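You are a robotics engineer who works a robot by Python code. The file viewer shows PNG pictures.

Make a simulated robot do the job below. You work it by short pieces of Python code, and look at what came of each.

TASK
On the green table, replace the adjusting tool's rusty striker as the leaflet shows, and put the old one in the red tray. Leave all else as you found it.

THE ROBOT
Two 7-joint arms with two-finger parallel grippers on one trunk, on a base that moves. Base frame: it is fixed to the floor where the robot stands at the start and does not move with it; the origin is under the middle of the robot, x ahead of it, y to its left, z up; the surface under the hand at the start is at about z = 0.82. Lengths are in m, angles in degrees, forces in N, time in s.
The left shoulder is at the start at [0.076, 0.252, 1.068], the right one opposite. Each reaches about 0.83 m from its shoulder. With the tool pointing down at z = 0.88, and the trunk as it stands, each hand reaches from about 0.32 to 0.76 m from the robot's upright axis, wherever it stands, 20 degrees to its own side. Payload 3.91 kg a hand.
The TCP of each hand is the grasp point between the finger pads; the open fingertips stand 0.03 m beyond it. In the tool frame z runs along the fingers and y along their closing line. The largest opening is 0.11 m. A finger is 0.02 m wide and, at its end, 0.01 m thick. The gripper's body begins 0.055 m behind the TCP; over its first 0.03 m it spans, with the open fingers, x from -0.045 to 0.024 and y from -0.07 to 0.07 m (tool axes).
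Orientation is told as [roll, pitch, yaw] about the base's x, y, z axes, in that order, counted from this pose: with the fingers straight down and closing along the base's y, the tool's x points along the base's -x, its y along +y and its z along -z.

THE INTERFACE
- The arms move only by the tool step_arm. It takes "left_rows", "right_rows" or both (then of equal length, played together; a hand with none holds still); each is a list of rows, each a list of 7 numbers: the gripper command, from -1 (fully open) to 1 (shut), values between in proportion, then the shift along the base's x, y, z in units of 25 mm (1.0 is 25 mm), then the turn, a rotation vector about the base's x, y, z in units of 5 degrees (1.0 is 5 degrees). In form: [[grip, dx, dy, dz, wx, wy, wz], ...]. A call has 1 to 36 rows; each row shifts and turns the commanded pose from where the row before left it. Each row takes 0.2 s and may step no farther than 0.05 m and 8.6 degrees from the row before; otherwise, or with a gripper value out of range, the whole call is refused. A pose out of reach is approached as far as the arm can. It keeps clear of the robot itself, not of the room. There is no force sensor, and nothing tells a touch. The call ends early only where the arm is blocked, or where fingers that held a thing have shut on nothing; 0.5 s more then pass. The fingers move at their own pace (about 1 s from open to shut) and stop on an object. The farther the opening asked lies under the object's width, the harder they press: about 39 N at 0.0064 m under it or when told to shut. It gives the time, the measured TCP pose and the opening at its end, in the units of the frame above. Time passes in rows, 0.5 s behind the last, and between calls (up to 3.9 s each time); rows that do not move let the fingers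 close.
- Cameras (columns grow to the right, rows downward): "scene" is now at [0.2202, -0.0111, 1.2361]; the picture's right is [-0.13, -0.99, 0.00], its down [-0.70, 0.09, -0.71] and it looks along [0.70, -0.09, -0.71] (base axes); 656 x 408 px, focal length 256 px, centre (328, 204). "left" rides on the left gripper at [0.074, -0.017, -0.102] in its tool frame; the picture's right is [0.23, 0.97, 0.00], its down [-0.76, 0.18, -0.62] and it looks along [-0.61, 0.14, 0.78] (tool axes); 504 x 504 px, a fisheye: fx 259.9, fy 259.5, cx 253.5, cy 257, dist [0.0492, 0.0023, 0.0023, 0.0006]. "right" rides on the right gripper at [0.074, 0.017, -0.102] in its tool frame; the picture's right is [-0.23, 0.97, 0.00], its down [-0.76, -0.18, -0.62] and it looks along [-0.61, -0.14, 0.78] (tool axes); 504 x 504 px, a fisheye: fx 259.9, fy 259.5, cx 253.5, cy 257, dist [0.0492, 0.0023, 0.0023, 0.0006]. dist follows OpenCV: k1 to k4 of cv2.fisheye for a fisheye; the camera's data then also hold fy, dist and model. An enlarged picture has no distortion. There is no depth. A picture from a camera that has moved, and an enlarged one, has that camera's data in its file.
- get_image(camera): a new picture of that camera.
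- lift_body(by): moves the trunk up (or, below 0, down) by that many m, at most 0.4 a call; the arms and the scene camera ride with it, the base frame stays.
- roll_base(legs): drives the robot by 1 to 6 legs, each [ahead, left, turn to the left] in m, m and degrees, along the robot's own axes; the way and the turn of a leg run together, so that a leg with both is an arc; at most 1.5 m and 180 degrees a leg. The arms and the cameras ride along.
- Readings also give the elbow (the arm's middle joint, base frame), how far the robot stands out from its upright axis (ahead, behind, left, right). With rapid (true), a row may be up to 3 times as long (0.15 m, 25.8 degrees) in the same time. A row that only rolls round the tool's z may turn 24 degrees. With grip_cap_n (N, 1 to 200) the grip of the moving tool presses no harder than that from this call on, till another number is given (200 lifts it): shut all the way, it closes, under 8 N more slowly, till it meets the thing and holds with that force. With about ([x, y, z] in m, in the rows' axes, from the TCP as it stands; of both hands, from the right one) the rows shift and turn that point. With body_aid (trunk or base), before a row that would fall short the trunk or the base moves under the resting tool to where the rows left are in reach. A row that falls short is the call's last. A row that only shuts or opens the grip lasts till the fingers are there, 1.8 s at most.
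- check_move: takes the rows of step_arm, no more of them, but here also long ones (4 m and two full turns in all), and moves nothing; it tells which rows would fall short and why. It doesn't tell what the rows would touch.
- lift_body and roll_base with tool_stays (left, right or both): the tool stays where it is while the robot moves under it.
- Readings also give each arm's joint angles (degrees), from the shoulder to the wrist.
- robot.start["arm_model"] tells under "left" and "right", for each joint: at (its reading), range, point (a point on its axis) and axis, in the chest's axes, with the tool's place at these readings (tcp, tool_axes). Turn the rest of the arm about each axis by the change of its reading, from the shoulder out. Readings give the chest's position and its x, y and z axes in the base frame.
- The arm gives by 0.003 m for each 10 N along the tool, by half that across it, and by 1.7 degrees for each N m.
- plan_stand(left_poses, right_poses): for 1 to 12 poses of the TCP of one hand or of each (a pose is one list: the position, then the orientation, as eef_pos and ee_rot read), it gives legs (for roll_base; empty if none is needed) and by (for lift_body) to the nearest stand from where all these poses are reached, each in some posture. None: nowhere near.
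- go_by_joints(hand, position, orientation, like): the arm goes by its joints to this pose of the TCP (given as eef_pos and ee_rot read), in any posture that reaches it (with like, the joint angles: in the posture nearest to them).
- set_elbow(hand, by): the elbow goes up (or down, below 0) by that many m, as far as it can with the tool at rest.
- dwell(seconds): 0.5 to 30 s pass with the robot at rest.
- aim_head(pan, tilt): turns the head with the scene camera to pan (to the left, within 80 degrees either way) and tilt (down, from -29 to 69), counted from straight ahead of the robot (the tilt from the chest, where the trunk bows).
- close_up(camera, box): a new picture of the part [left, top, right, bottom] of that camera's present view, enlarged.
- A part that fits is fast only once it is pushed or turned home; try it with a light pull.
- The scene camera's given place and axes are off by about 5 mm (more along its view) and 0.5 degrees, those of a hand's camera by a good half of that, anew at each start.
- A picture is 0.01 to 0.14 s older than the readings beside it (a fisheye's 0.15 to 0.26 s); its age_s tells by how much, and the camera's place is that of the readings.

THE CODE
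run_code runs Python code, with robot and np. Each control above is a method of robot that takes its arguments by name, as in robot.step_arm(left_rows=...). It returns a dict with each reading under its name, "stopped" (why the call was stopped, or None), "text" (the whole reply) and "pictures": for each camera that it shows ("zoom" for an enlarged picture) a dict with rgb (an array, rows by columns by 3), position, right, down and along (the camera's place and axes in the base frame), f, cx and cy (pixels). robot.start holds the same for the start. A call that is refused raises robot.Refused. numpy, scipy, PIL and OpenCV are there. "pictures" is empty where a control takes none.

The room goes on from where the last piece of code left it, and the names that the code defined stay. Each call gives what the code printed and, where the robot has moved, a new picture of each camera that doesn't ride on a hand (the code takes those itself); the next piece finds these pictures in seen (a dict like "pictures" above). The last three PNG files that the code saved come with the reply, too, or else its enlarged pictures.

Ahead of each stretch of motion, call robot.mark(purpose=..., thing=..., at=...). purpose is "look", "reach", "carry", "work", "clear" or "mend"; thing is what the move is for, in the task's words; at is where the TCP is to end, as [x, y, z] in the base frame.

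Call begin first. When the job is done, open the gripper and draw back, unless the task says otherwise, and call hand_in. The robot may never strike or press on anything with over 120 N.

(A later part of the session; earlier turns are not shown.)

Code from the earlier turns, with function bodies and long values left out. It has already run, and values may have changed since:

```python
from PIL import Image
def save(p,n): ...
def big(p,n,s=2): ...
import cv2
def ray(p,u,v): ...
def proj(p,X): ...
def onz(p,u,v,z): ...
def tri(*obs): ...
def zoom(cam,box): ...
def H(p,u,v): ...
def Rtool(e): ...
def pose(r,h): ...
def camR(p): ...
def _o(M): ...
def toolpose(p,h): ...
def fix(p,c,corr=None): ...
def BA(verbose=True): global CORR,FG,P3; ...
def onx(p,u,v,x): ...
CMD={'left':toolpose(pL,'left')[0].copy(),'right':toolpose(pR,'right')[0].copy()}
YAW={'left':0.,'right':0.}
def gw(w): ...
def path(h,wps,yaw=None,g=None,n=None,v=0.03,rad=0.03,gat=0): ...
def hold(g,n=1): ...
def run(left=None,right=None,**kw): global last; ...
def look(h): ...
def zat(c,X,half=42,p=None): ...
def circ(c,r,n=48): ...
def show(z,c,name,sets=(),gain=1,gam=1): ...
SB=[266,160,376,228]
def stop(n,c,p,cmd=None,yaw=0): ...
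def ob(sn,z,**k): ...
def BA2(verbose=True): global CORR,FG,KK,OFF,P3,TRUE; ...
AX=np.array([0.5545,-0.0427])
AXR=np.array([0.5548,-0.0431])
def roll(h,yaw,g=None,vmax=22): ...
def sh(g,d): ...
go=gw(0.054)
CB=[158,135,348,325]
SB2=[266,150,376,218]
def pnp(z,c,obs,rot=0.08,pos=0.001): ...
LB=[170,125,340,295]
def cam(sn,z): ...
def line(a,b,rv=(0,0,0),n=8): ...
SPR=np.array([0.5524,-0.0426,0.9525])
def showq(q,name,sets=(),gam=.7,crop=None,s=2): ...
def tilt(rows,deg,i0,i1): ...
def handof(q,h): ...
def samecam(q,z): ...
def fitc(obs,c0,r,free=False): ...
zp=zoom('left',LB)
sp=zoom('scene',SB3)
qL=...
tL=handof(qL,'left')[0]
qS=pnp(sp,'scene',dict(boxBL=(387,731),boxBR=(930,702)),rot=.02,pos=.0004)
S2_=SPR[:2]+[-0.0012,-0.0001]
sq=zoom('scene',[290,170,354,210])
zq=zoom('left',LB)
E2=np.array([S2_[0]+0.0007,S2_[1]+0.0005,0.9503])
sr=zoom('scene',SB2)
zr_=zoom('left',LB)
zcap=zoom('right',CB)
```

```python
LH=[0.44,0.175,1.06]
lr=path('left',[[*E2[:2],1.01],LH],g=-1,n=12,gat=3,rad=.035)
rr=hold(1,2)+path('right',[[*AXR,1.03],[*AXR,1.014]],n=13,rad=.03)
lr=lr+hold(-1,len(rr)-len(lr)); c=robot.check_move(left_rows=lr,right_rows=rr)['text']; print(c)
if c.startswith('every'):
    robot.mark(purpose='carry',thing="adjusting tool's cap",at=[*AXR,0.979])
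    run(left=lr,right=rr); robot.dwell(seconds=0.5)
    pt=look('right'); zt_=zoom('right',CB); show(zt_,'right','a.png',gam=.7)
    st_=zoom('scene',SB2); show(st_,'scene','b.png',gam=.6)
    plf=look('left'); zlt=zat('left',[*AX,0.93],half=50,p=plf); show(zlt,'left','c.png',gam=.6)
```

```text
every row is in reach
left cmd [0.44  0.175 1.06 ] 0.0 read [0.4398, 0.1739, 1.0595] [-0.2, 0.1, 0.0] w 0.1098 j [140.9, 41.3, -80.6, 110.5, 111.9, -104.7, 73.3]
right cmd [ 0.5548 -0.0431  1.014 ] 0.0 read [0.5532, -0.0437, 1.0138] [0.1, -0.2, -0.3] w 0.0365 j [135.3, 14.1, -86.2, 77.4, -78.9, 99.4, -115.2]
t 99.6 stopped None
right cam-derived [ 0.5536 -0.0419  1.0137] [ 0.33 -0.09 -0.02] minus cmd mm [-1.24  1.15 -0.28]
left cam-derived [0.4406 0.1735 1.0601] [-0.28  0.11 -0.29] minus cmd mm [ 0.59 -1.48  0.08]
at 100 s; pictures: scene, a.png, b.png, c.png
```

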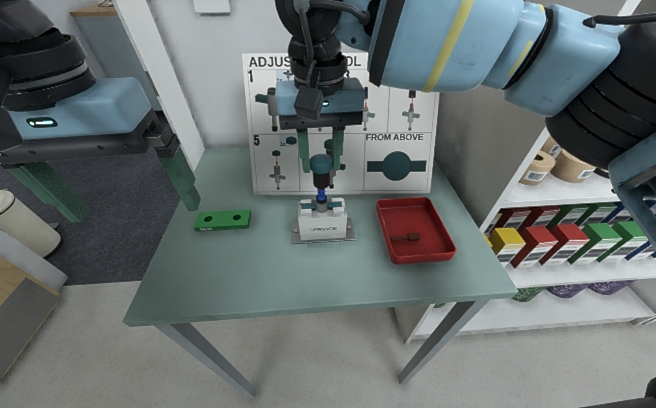

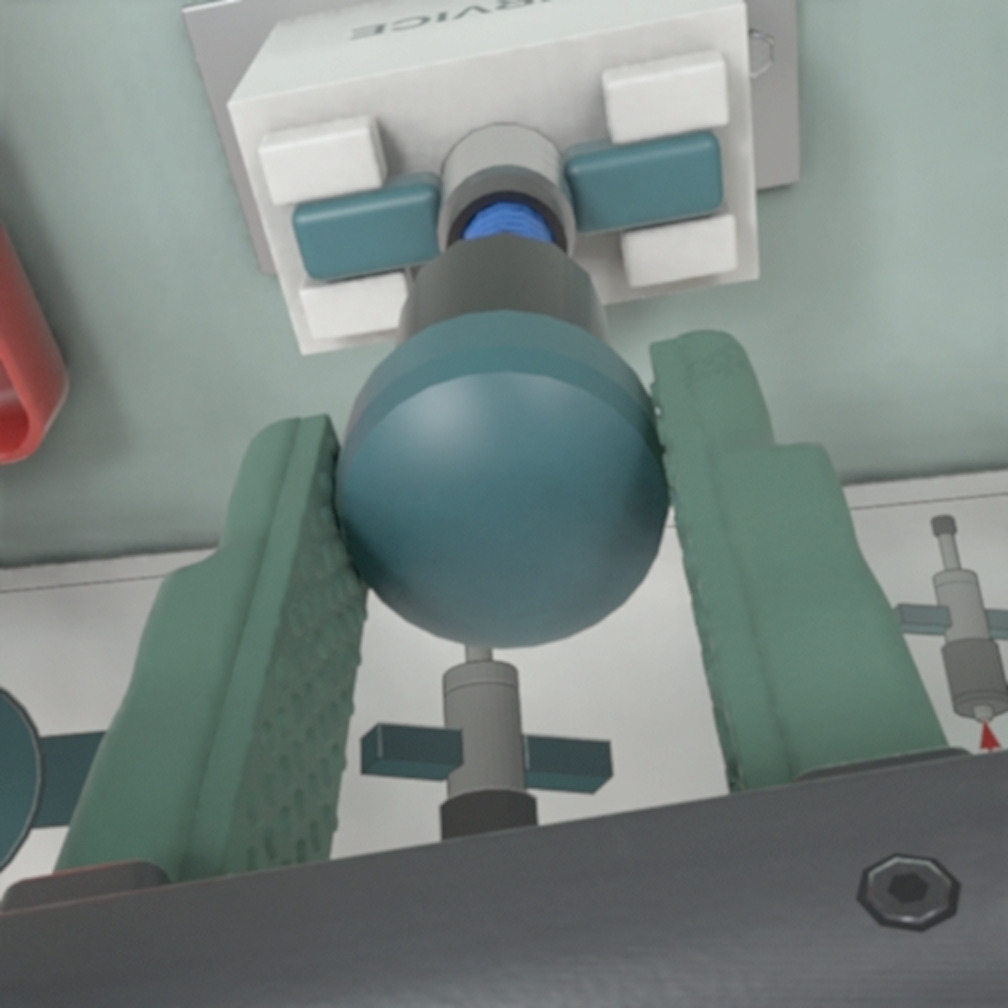

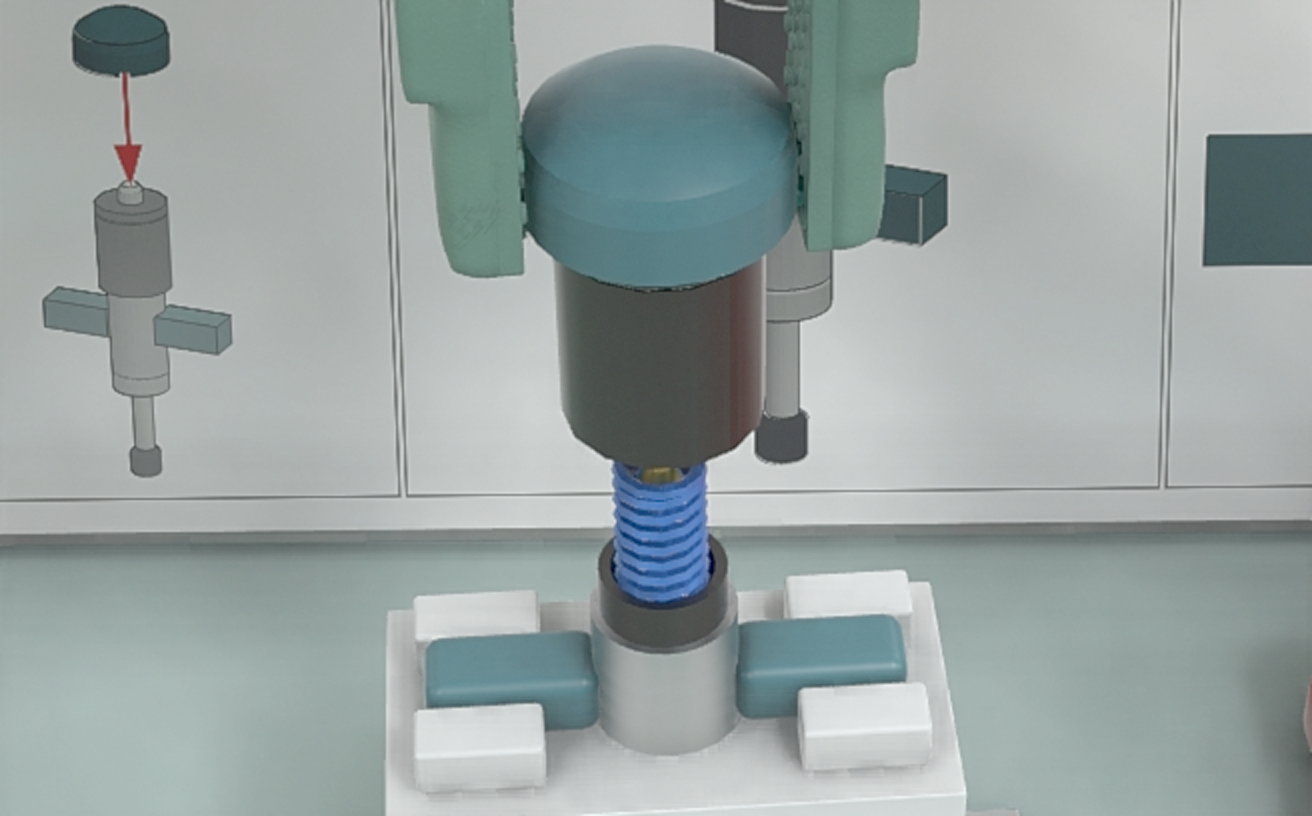

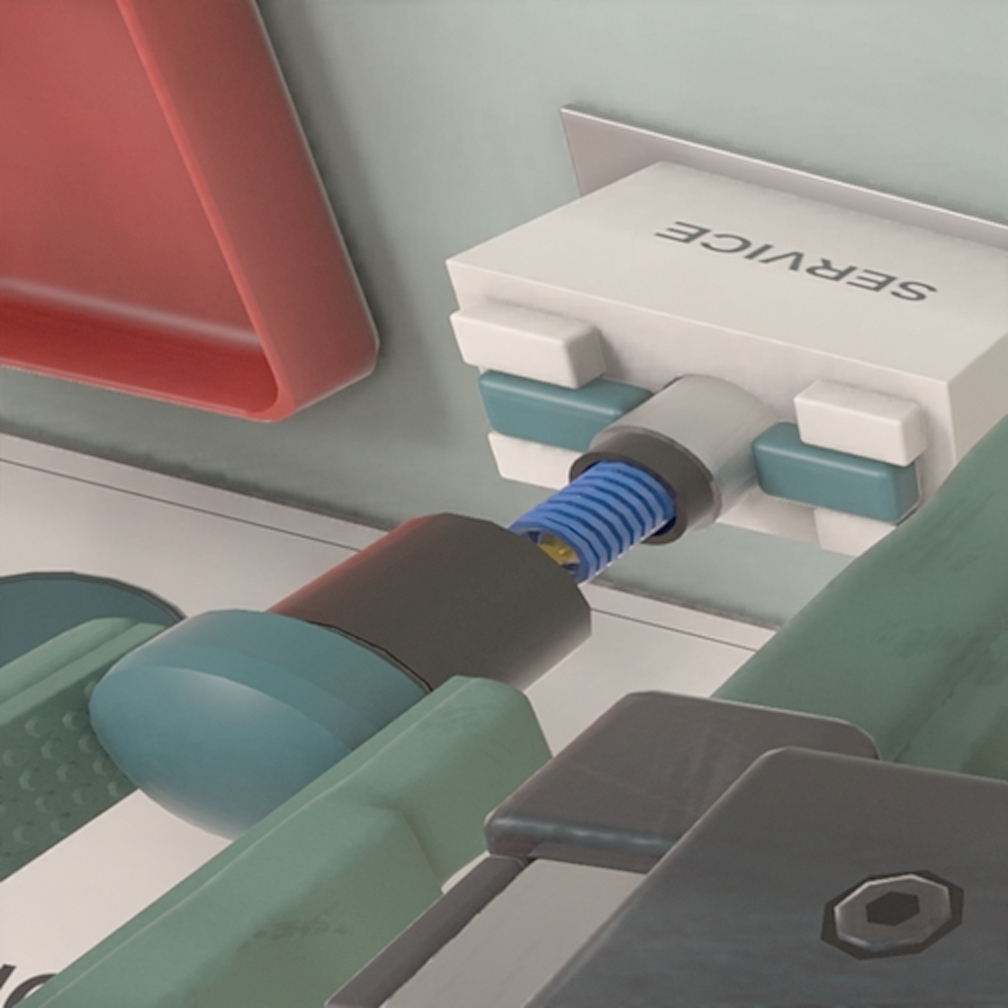

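```python
qR=pnp(zt_,'right',dict(plFR=(181,11),plBL=(799,182),plBR=(259,273),boxFR=(228,103),boxBL=(758,277),boxBR=(301,353)),pos=.002); tR=handof(qR,'right')[0]; print(tR,tR-CMD['right'])
qS=pnp(st_,'scene',dict(boxBL=(386,611),boxBR=(930,582)),rot=.02,pos=.0004)
qL=pnp(zlt,'left',dict(plFR=(560,109),boxFR=(445,262),boxFL=(947,381)),pos=.001)
print('sleeve rim',fitc([(qR,[(505,233),(458,242),(420,268),(551,243),(588,272)]),(qS,[(646,465),(692,462),(733,447),(759,421),(603,455),(571,432)]),(qL,[(447,513),(413,518),(492,522),(537,545),(573,575),(591,607),(590,636)])],[.553,-.043,.95],.0142,True))
print('collar',fitc([(qR,[(506,191),(448,245),(567,245)]),(qS,[(597,566),(727,566),(662,610)]),(qL,[(569,472),(600,450),(688,520),(660,544),(645,463)])],[.553,-.043,.9175],.01,True))
```

```text
pnp d [-0.47 -2.05 -0.76] [-0.02  0.    0.05] max res 2.1
[ 0.5530947  -0.0439761   1.01296825] [-0.0017053  -0.0008761  -0.00103175]
pnp d [-0.01 -0.09 -0.09] [-0.  0. -0.] max res 0.5
pnp d [ 0.26  1.48 -0.47] [ 0.04 -0.    0.02] max res 1.5
sleeve rim (array([ 0.55281, -0.04353,  0.95055,  0.01479]), np.float64(3.37))
collar (array([ 0.55325, -0.04292,  0.91731,  0.0099 ]), np.float64(3.31))
at 100 s; pictures: none, as the robot has not moved
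```

```python
A2=AXR+[0.0005,0.0006]
robot.mark(purpose='carry',thing="adjusting tool's cap",at=[*A2,0.9785])
run(right=path('right',[[*A2,1.005],[*A2,0.9785]],n=7,rad=.005))
TBX=[300,188,344,215]
su=zoom('scene',TBX); show(su,'scene','a.png',gam=.6)
zlu=zat('left',[*AX,0.915],half=32,p=plf); show(zlu,'left','c.png',gam=.6)
zu=zoom('right',CB); show(zu,'right','b.png',gam=.7)
```

```text
right cmd [ 0.5553 -0.0425  0.9785] 0.0 read [0.5543, -0.043, 0.9781] [0.1, -0.2, -0.2] w 0.0365 j [132.2, 14.9, -87.6, 79.8, -81.2, 96.5, -114.3]
t 101.7 stopped None
at 102 s; pictures: scene, a.png, c.png, b.png
```

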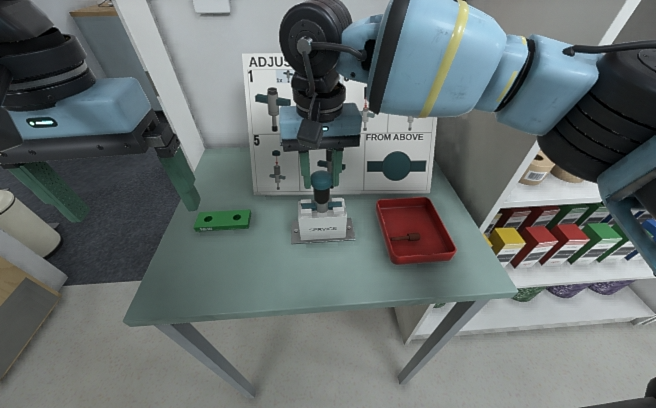

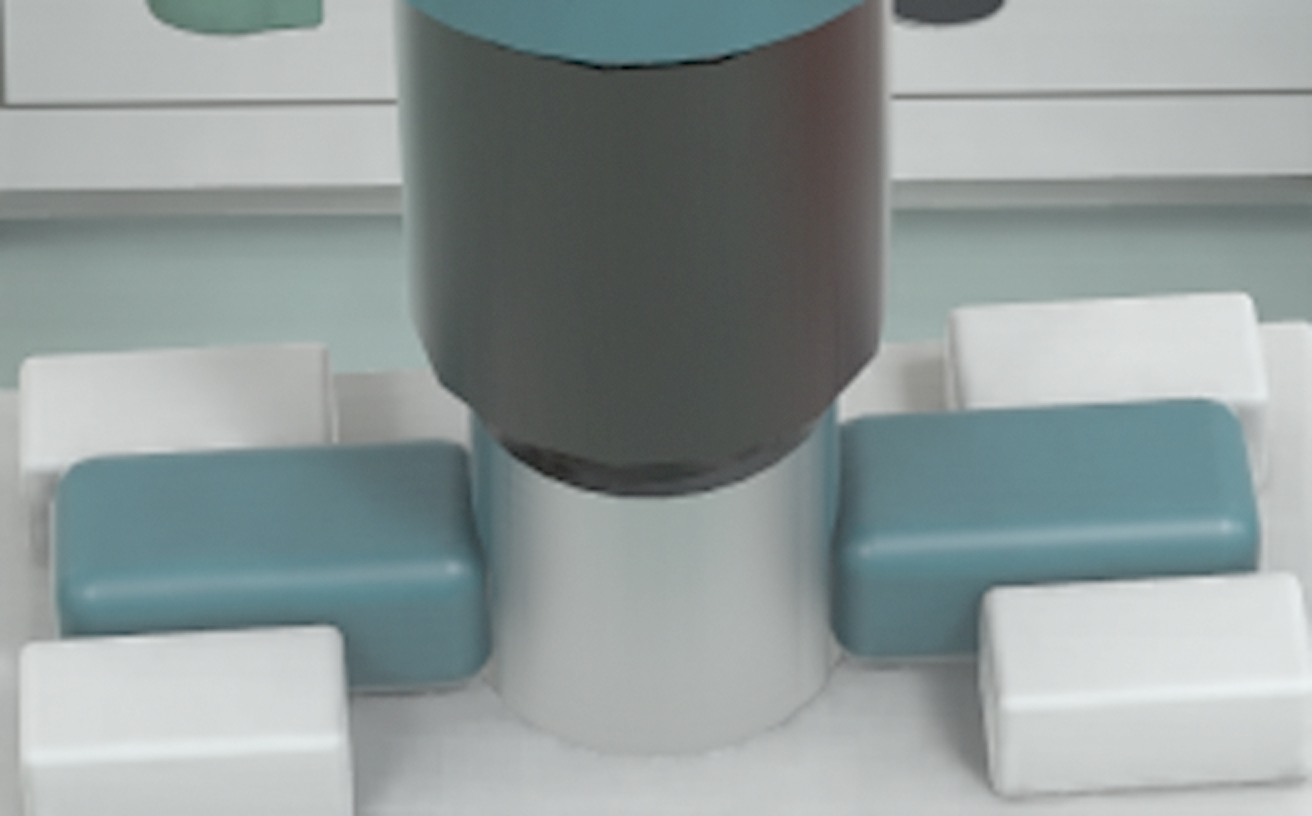

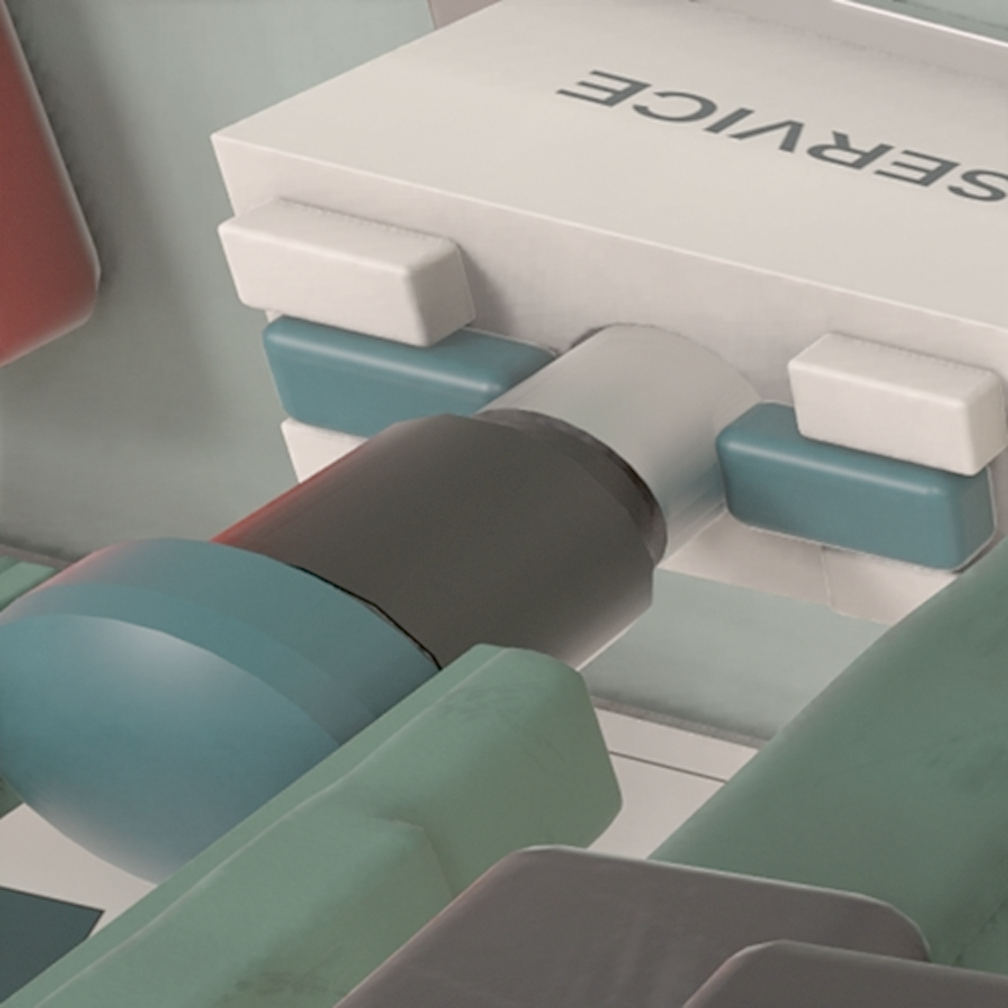

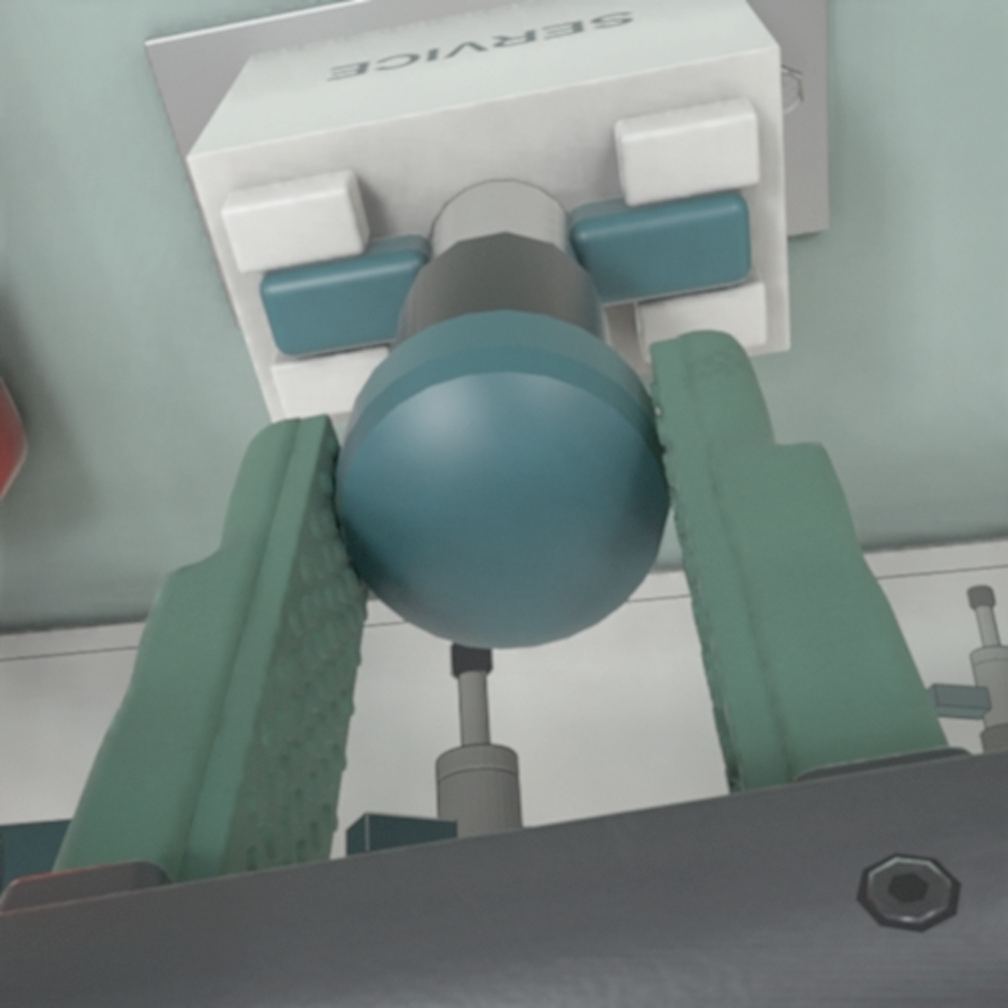

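```python
A3=AXR+[0.0002,0.0003]
robot.mark(purpose='work',thing="adjusting tool's cap",at=[*A3,0.9770])
rr=roll('right',-275,g=1,vmax=20); rr[0][1:4]=[-0.0003/.025,-0.0003/.025,-0.0015/.025]
run(right=rr)
sv=zoom('scene',TBX); show(sv,'scene','a.png',gam=.6)
zlv=zat('left',[*AX,0.915],half=32,p=plf); show(zlv,'left','c.png',gam=.6)
```

```text
right cmd [ 0.555  -0.0428  0.977 ] -275.0 read [0.5519, -0.0424, 0.9764] [-0.4, 0.1, 85.0] w 0.0365 j [145.8, 13.0, -108.2, 80.0, -65.0, 82.6, 156.6]
t 105.2 stopped None
at 105 s; pictures: scene, a.png, c.png
```

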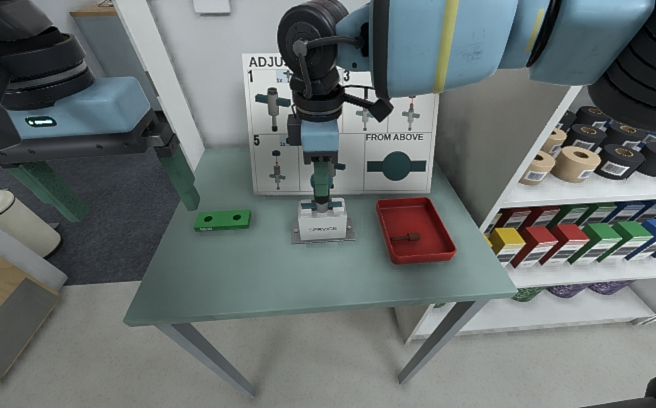

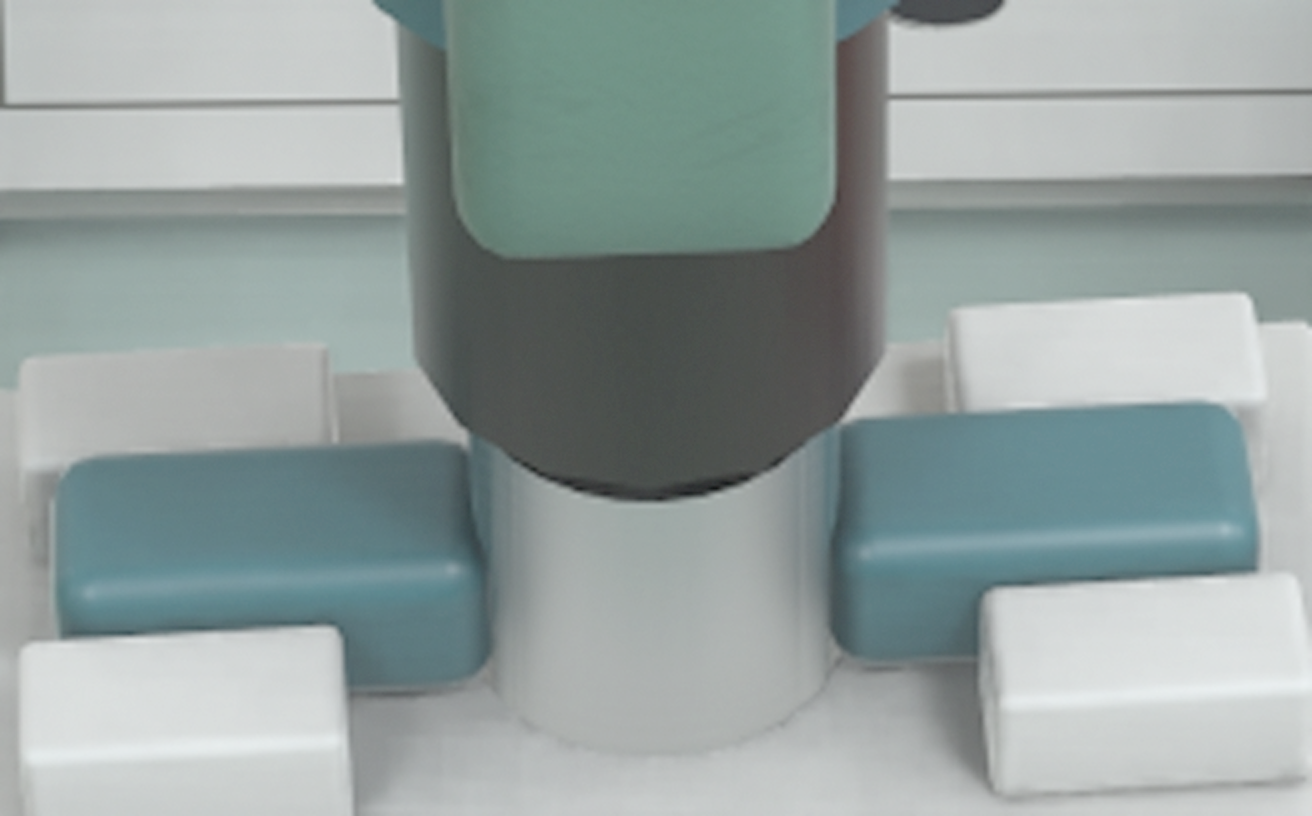

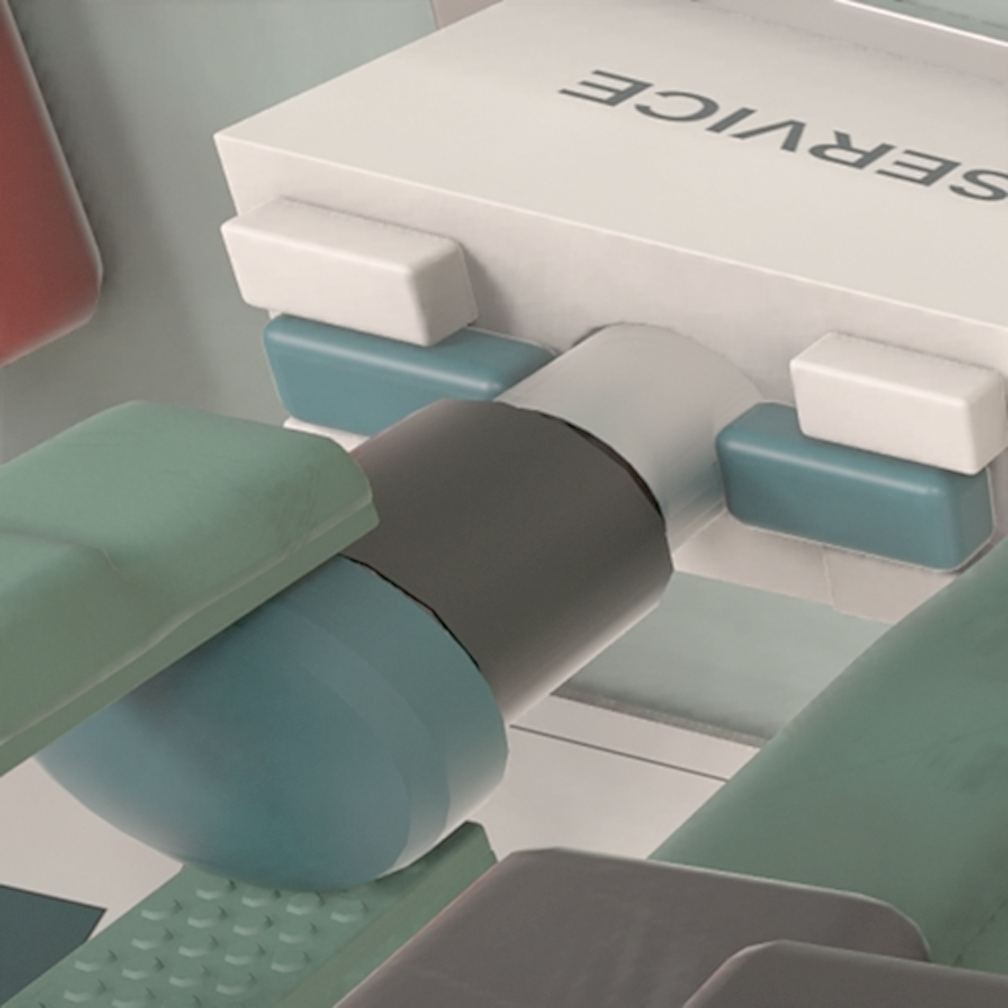

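```python
def stroke(y0,y1):
    dz=-0.002*(y0-y1)/360
    robot.mark(purpose='work',thing="adjusting tool's cap",at=list(CMD['right']+[0,0,dz]))
    run(right=hold(go)+roll('right',y0,g=go)+hold(1))
    assert 0.035<last['right_width']<0.039 and last['stopped'] is None
    rr=roll('right',y1,g=1,vmax=20); rr[0][3]=dz*.6/.025; rr[-1][3]=dz*.4/.025
    run(right=rr)
stroke(50,-275)
sw=zoom('scene',TBX); show(sw,'scene','a.png',gam=.6)
zlw=zat('left',[*AX,0.915],half=32,p=plf); show(zlw,'left','c.png',gam=.6)
```

```text
right cmd [ 0.555  -0.0428  0.977 ] 50.0 read [0.5518, -0.0438, 0.9753] [0.1, 0.0, 50.2] w 0.0368 j [130.2, 14.8, -85.4, 79.7, -83.0, 98.0, -164.4]
t 110.4 stopped None
right cmd [ 0.555  -0.0428  0.9752] -275.0 read [0.5534, -0.043, 0.9743] [0.1, -0.1, 84.6] w 0.0368 j [145.1, 13.3, -107.5, 79.9, -65.5, 83.0, 157.0]
t 114.6 stopped None
at 115 s; pictures: scene, a.png, c.png
```

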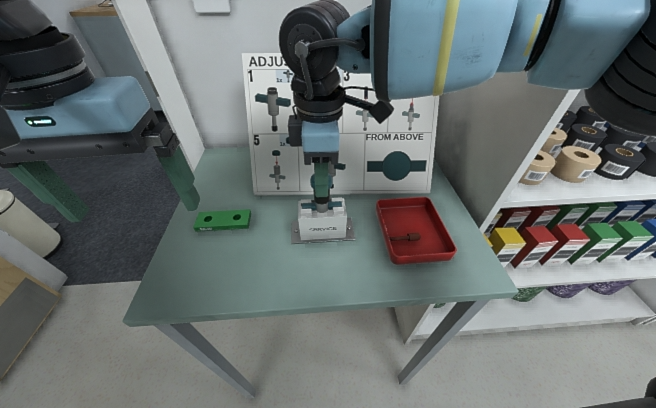

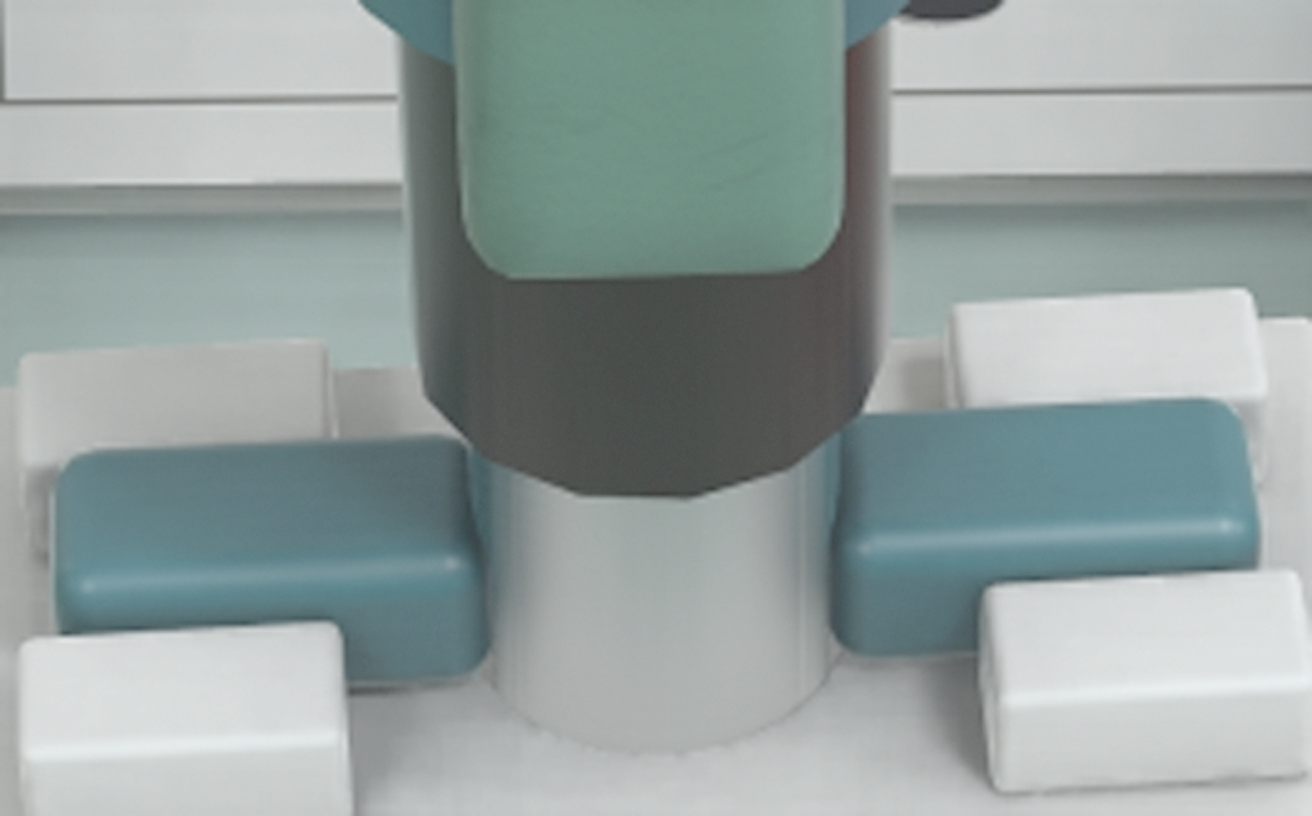

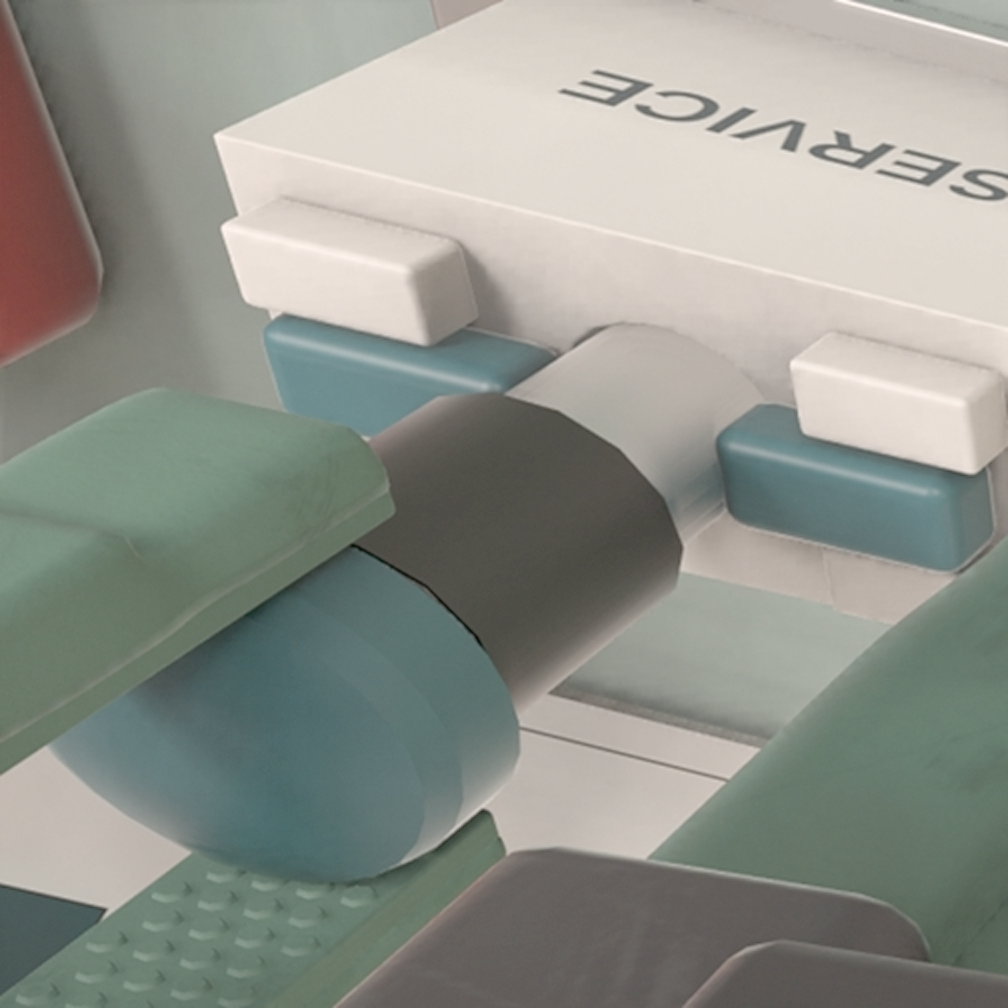

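```python
stroke(50,-275)
sx=zoom('scene',TBX); show(sx,'scene','a.png',gam=.6)
zlx=zat('left',[*AX,0.915],half=32,p=plf); show(zlx,'left','c.png',gam=.6)
```

```text
right cmd [ 0.555  -0.0428  0.9752] 50.0 read [0.553, -0.0432, 0.9743] [0.0, 0.1, 50.0] w 0.0369 j [130.1, 14.9, -85.5, 80.0, -83.2, 98.0, -164.1]
t 119.8 stopped None
right cmd [ 0.555  -0.0428  0.9734] -275.0 read [0.5521, -0.0416, 0.9718] [0.0, 0.1, 85.0] w 0.0369 j [144.4, 13.4, -106.6, 80.1, -66.6, 83.5, 157.3]
t 124.0 stopped None
at 124 s; pictures: scene, a.png, c.png
```

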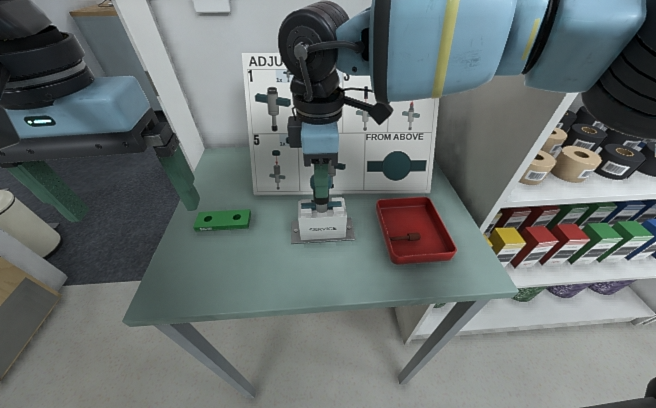

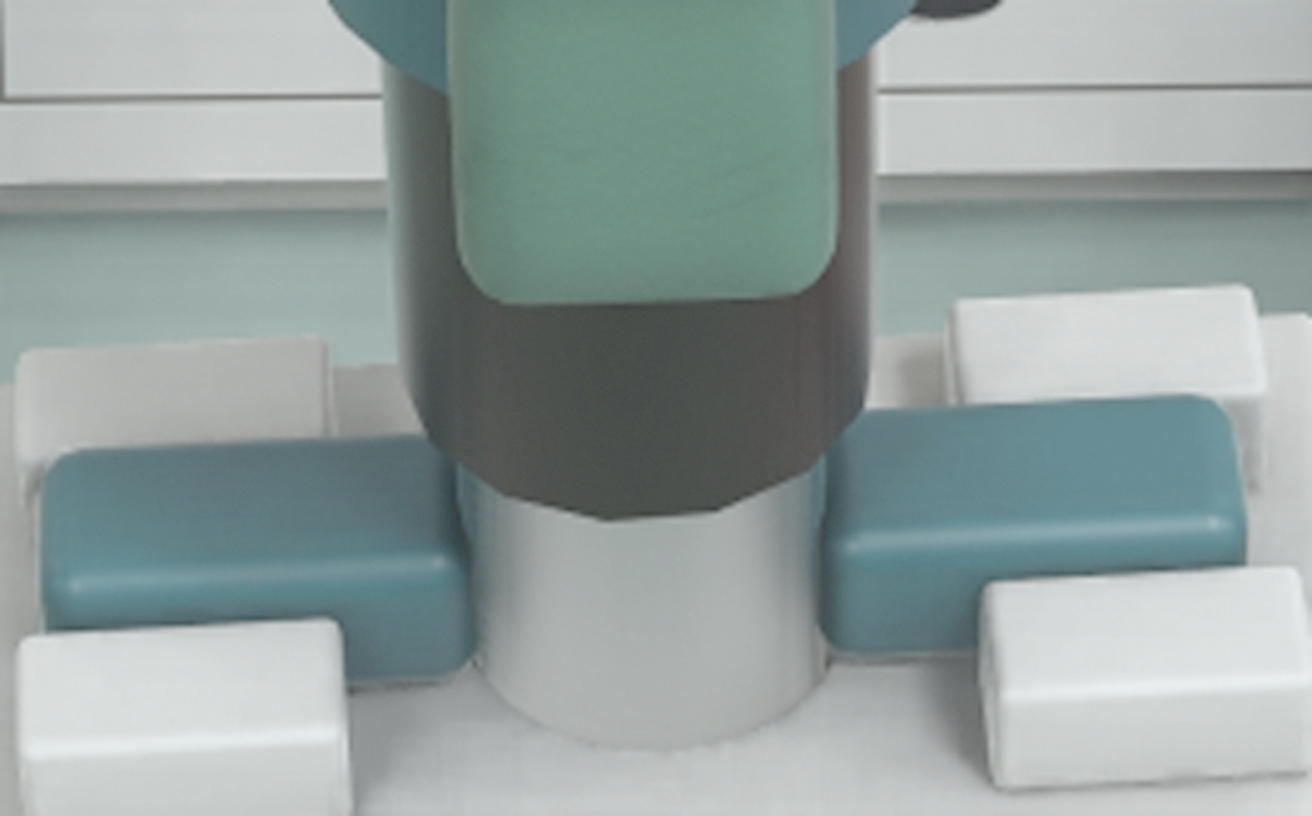

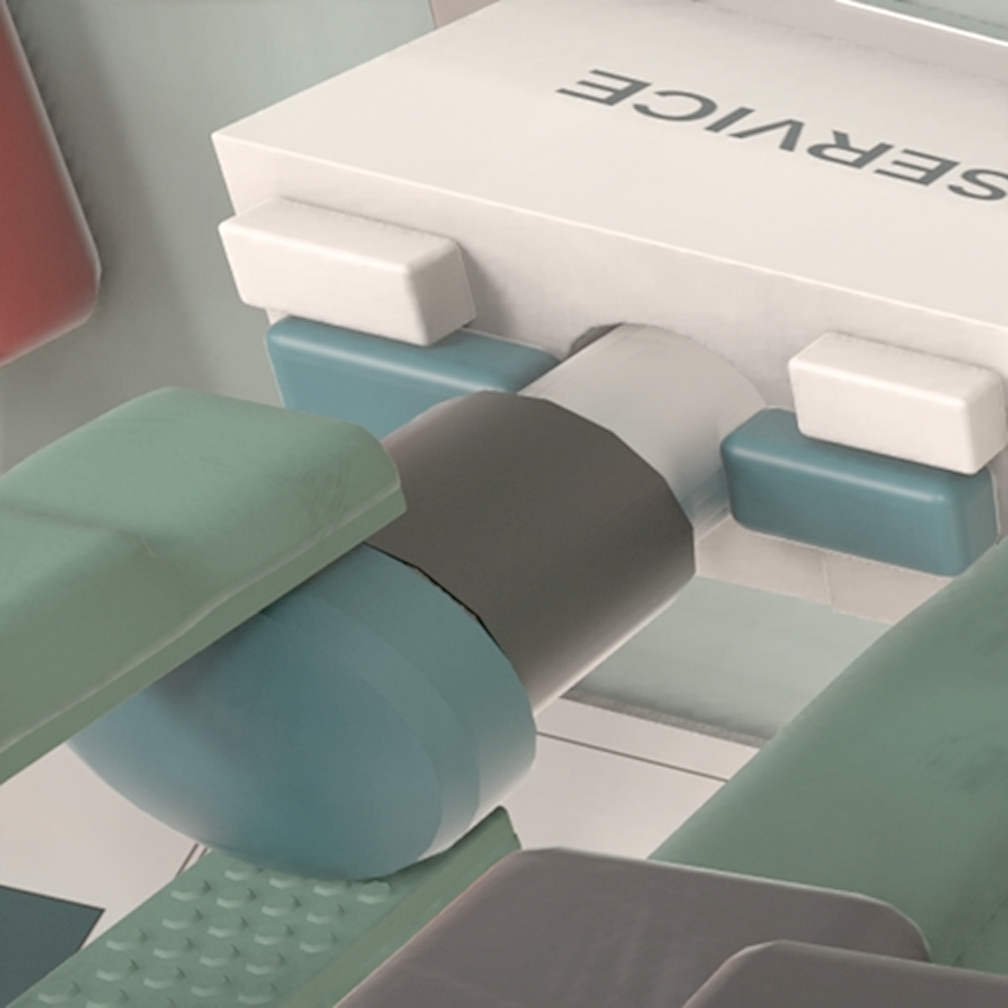

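```python
robot.mark(purpose='work',thing="adjusting tool's cap",at=[0.5555,-0.0431,0.9725])
rr=roll('right',10,g=go); rr[0][1:3]=[0.0005/.025,-0.0003/.025]
run(right=hold(go)+rr+hold(1),grip_cap_n=22)
rr=roll('right',-115,g=1,vmax=20); rr[0][3]=-0.0009/.025
run(right=rr)
def lag(): return (last['right_ee_rot'][2]-YAW['right']+180)%360-180
ims=[zoom('scene',TBX)['rgb']]; print('lag',lag())
for i in range(3):
    if lag()>0.6 or last['stopped']: break
    run(right=[[1,0,0,0,0,0,-1.5]]*2); print('lag',lag()); ims.append(zoom('scene',TBX)['rgb'])
M=np.vstack([cv2.resize(i[170:350],None,fx=2,fy=2,interpolation=cv2.INTER_CUBIC) for i in ims]); Image.fromarray((255*(M/255.)**.6).astype(np.uint8)).save('a.png')
zly=zat('left',[*AX,0.915],half=32,p=plf); show(zly,'left','c.png',gam=.6)
```

```text
right cmd [ 0.5555 -0.0431  0.9734] 10.0 read [0.5524, -0.0439, 0.971] [-0.3, 0.0, 9.8] w 0.0369 j [131.0, 14.8, -86.6, 80.0, -82.5, 97.2, -124.1]
t 129.2 stopped None
right cmd [ 0.5555 -0.0431  0.9725] -115.0 read [0.5537, -0.0432, 0.9711] [-0.1, 0.0, -115.0] w 0.037 j [135.1, 14.9, -93.2, 79.9, -77.4, 92.5, 0.0]
t 131.4 stopped None
lag 0.0
right cmd [ 0.5555 -0.0431  0.9725] -130.0 read [0.5538, -0.0433, 0.971] [-0.2, 0.0, -129.9] w 0.037 j [135.5, 14.9, -93.8, 79.9, -76.8, 92.0, 14.7]
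t 132.1 stopped None
lag 0.09999999999999432
right cmd [ 0.5555 -0.0431  0.9725] -145.0 read [0.5538, -0.0433, 0.9709] [-0.2, 0.0, -144.6] w 0.037 j [135.9, 14.9, -94.5, 79.9, -76.3, 91.5, 29.3]
t 132.8 stopped None
lag 0.4000000000000057
right cmd [ 0.5555 -0.0431  0.9725] -160.0 read [0.5538, -0.0434, 0.9709] [-0.3, 0.0, -160.0] w 0.037 j [137.6, 14.8, -96.7, 80.0, -74.5, 90.0, 44.2]
t 133.5 stopped None
lag 0.0
at 133 s; pictures: scene, a.png, c.png
```

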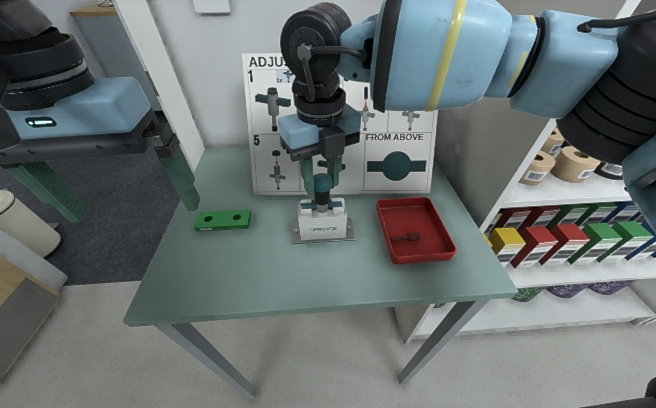

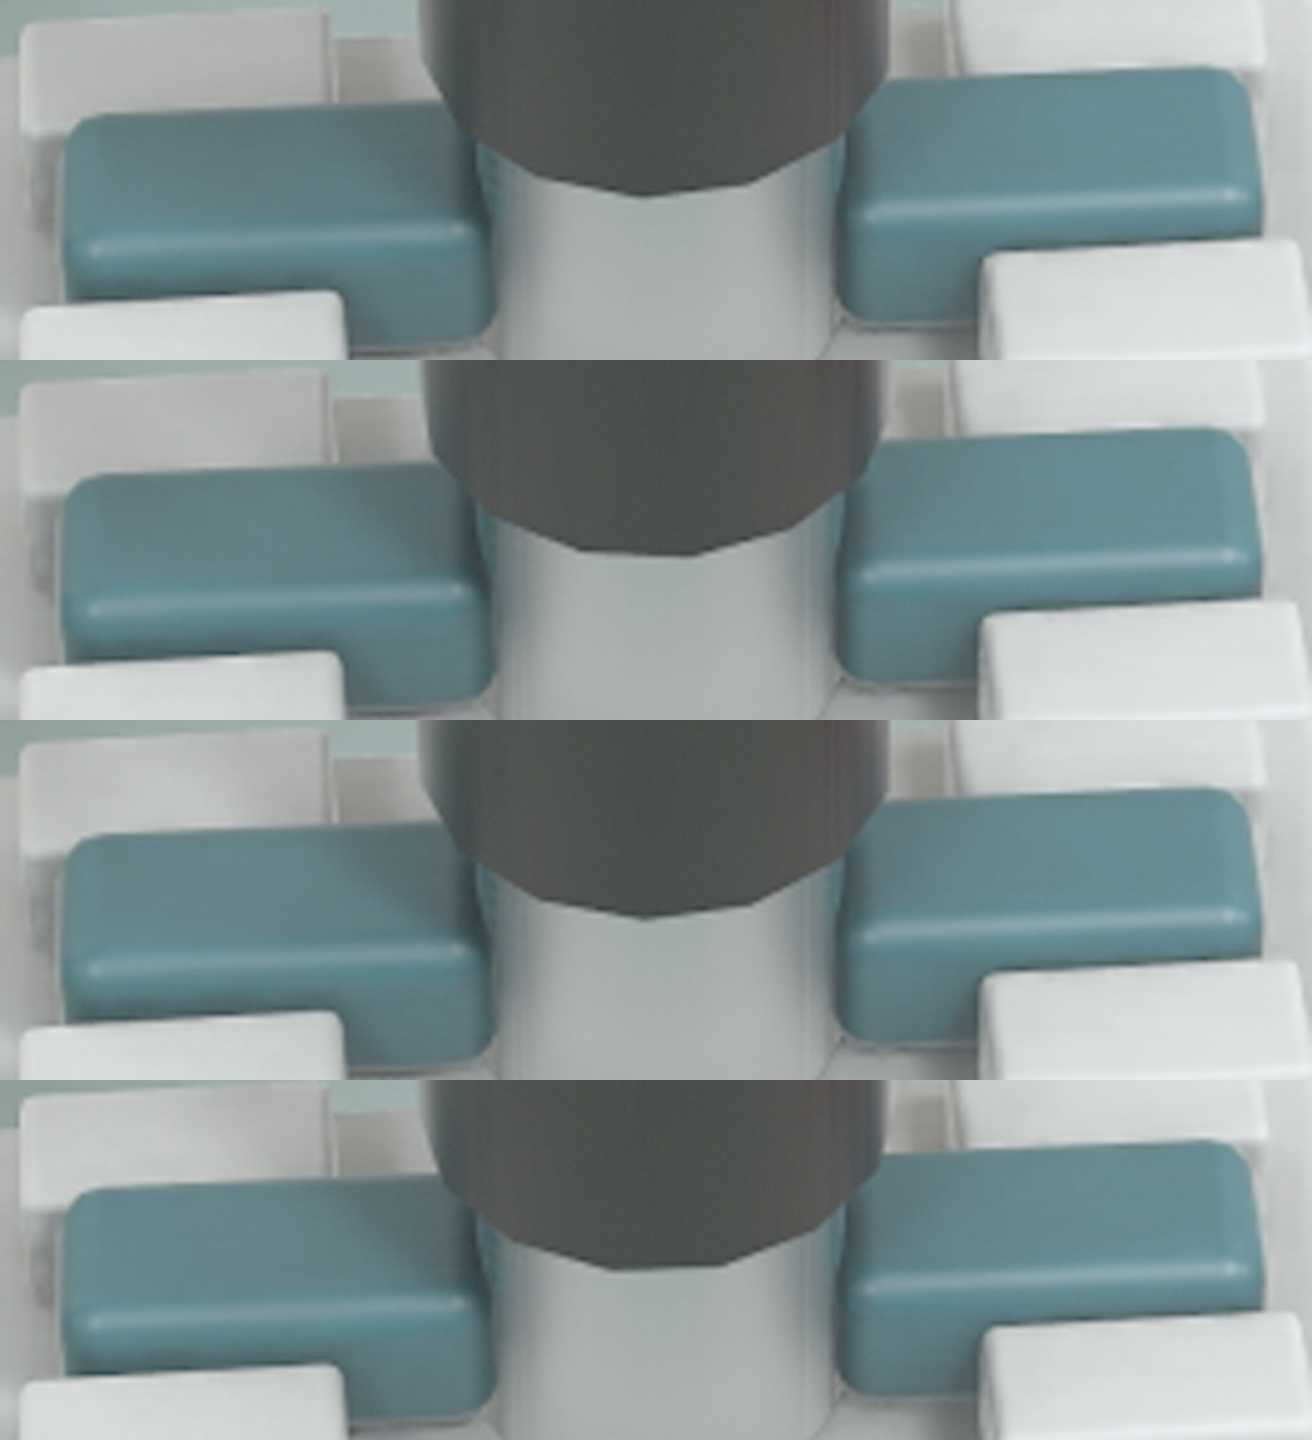

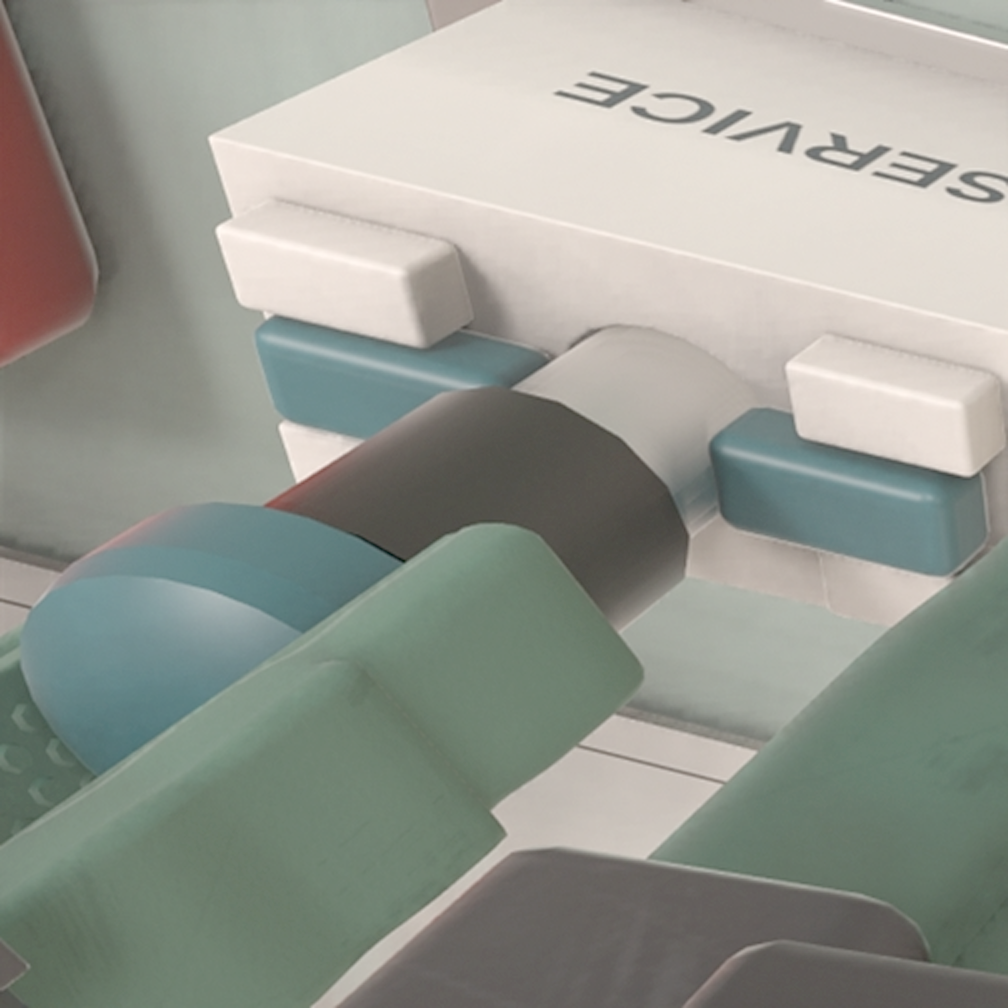

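```python
r=robot.dwell(seconds=0.5); print(r['right_eef_pos'],r['right_ee_rot'],r['right_width'],r['right_joint angles'])
py=look('right'); zy=zoom('right',CB)
def cr(z): 
    im=cv2.resize(z['rgb'][100:335,150:355],None,fx=4,fy=4,interpolation=cv2.INTER_CUBIC); return (255*(im/255.)**.6).astype(np.uint8)
Image.fromarray(np.hstack([cr(zu),cr(zy)])).save('a.png')
sy=zoom('scene',SB); show(sy,'scene','b.png',gam=.6)
sy2=zoom('scene',TBX); show(sy2,'scene','c.png',gam=.6)
```

```text
[0.5538, -0.0434, 0.9709] [-0.3, -0.2, -159.9] 0.037 [137.6, 14.8, -96.7, 80.0, -74.5, 90.0, 44.3]
right cam-derived [ 0.5536 -0.0425  0.9733] [-2.4000e-01  7.0000e-02 -1.5999e+02] minus cmd mm [-1.91  0.58  0.79]
at 134 s; pictures: scene, a.png, b.png, c.png
```

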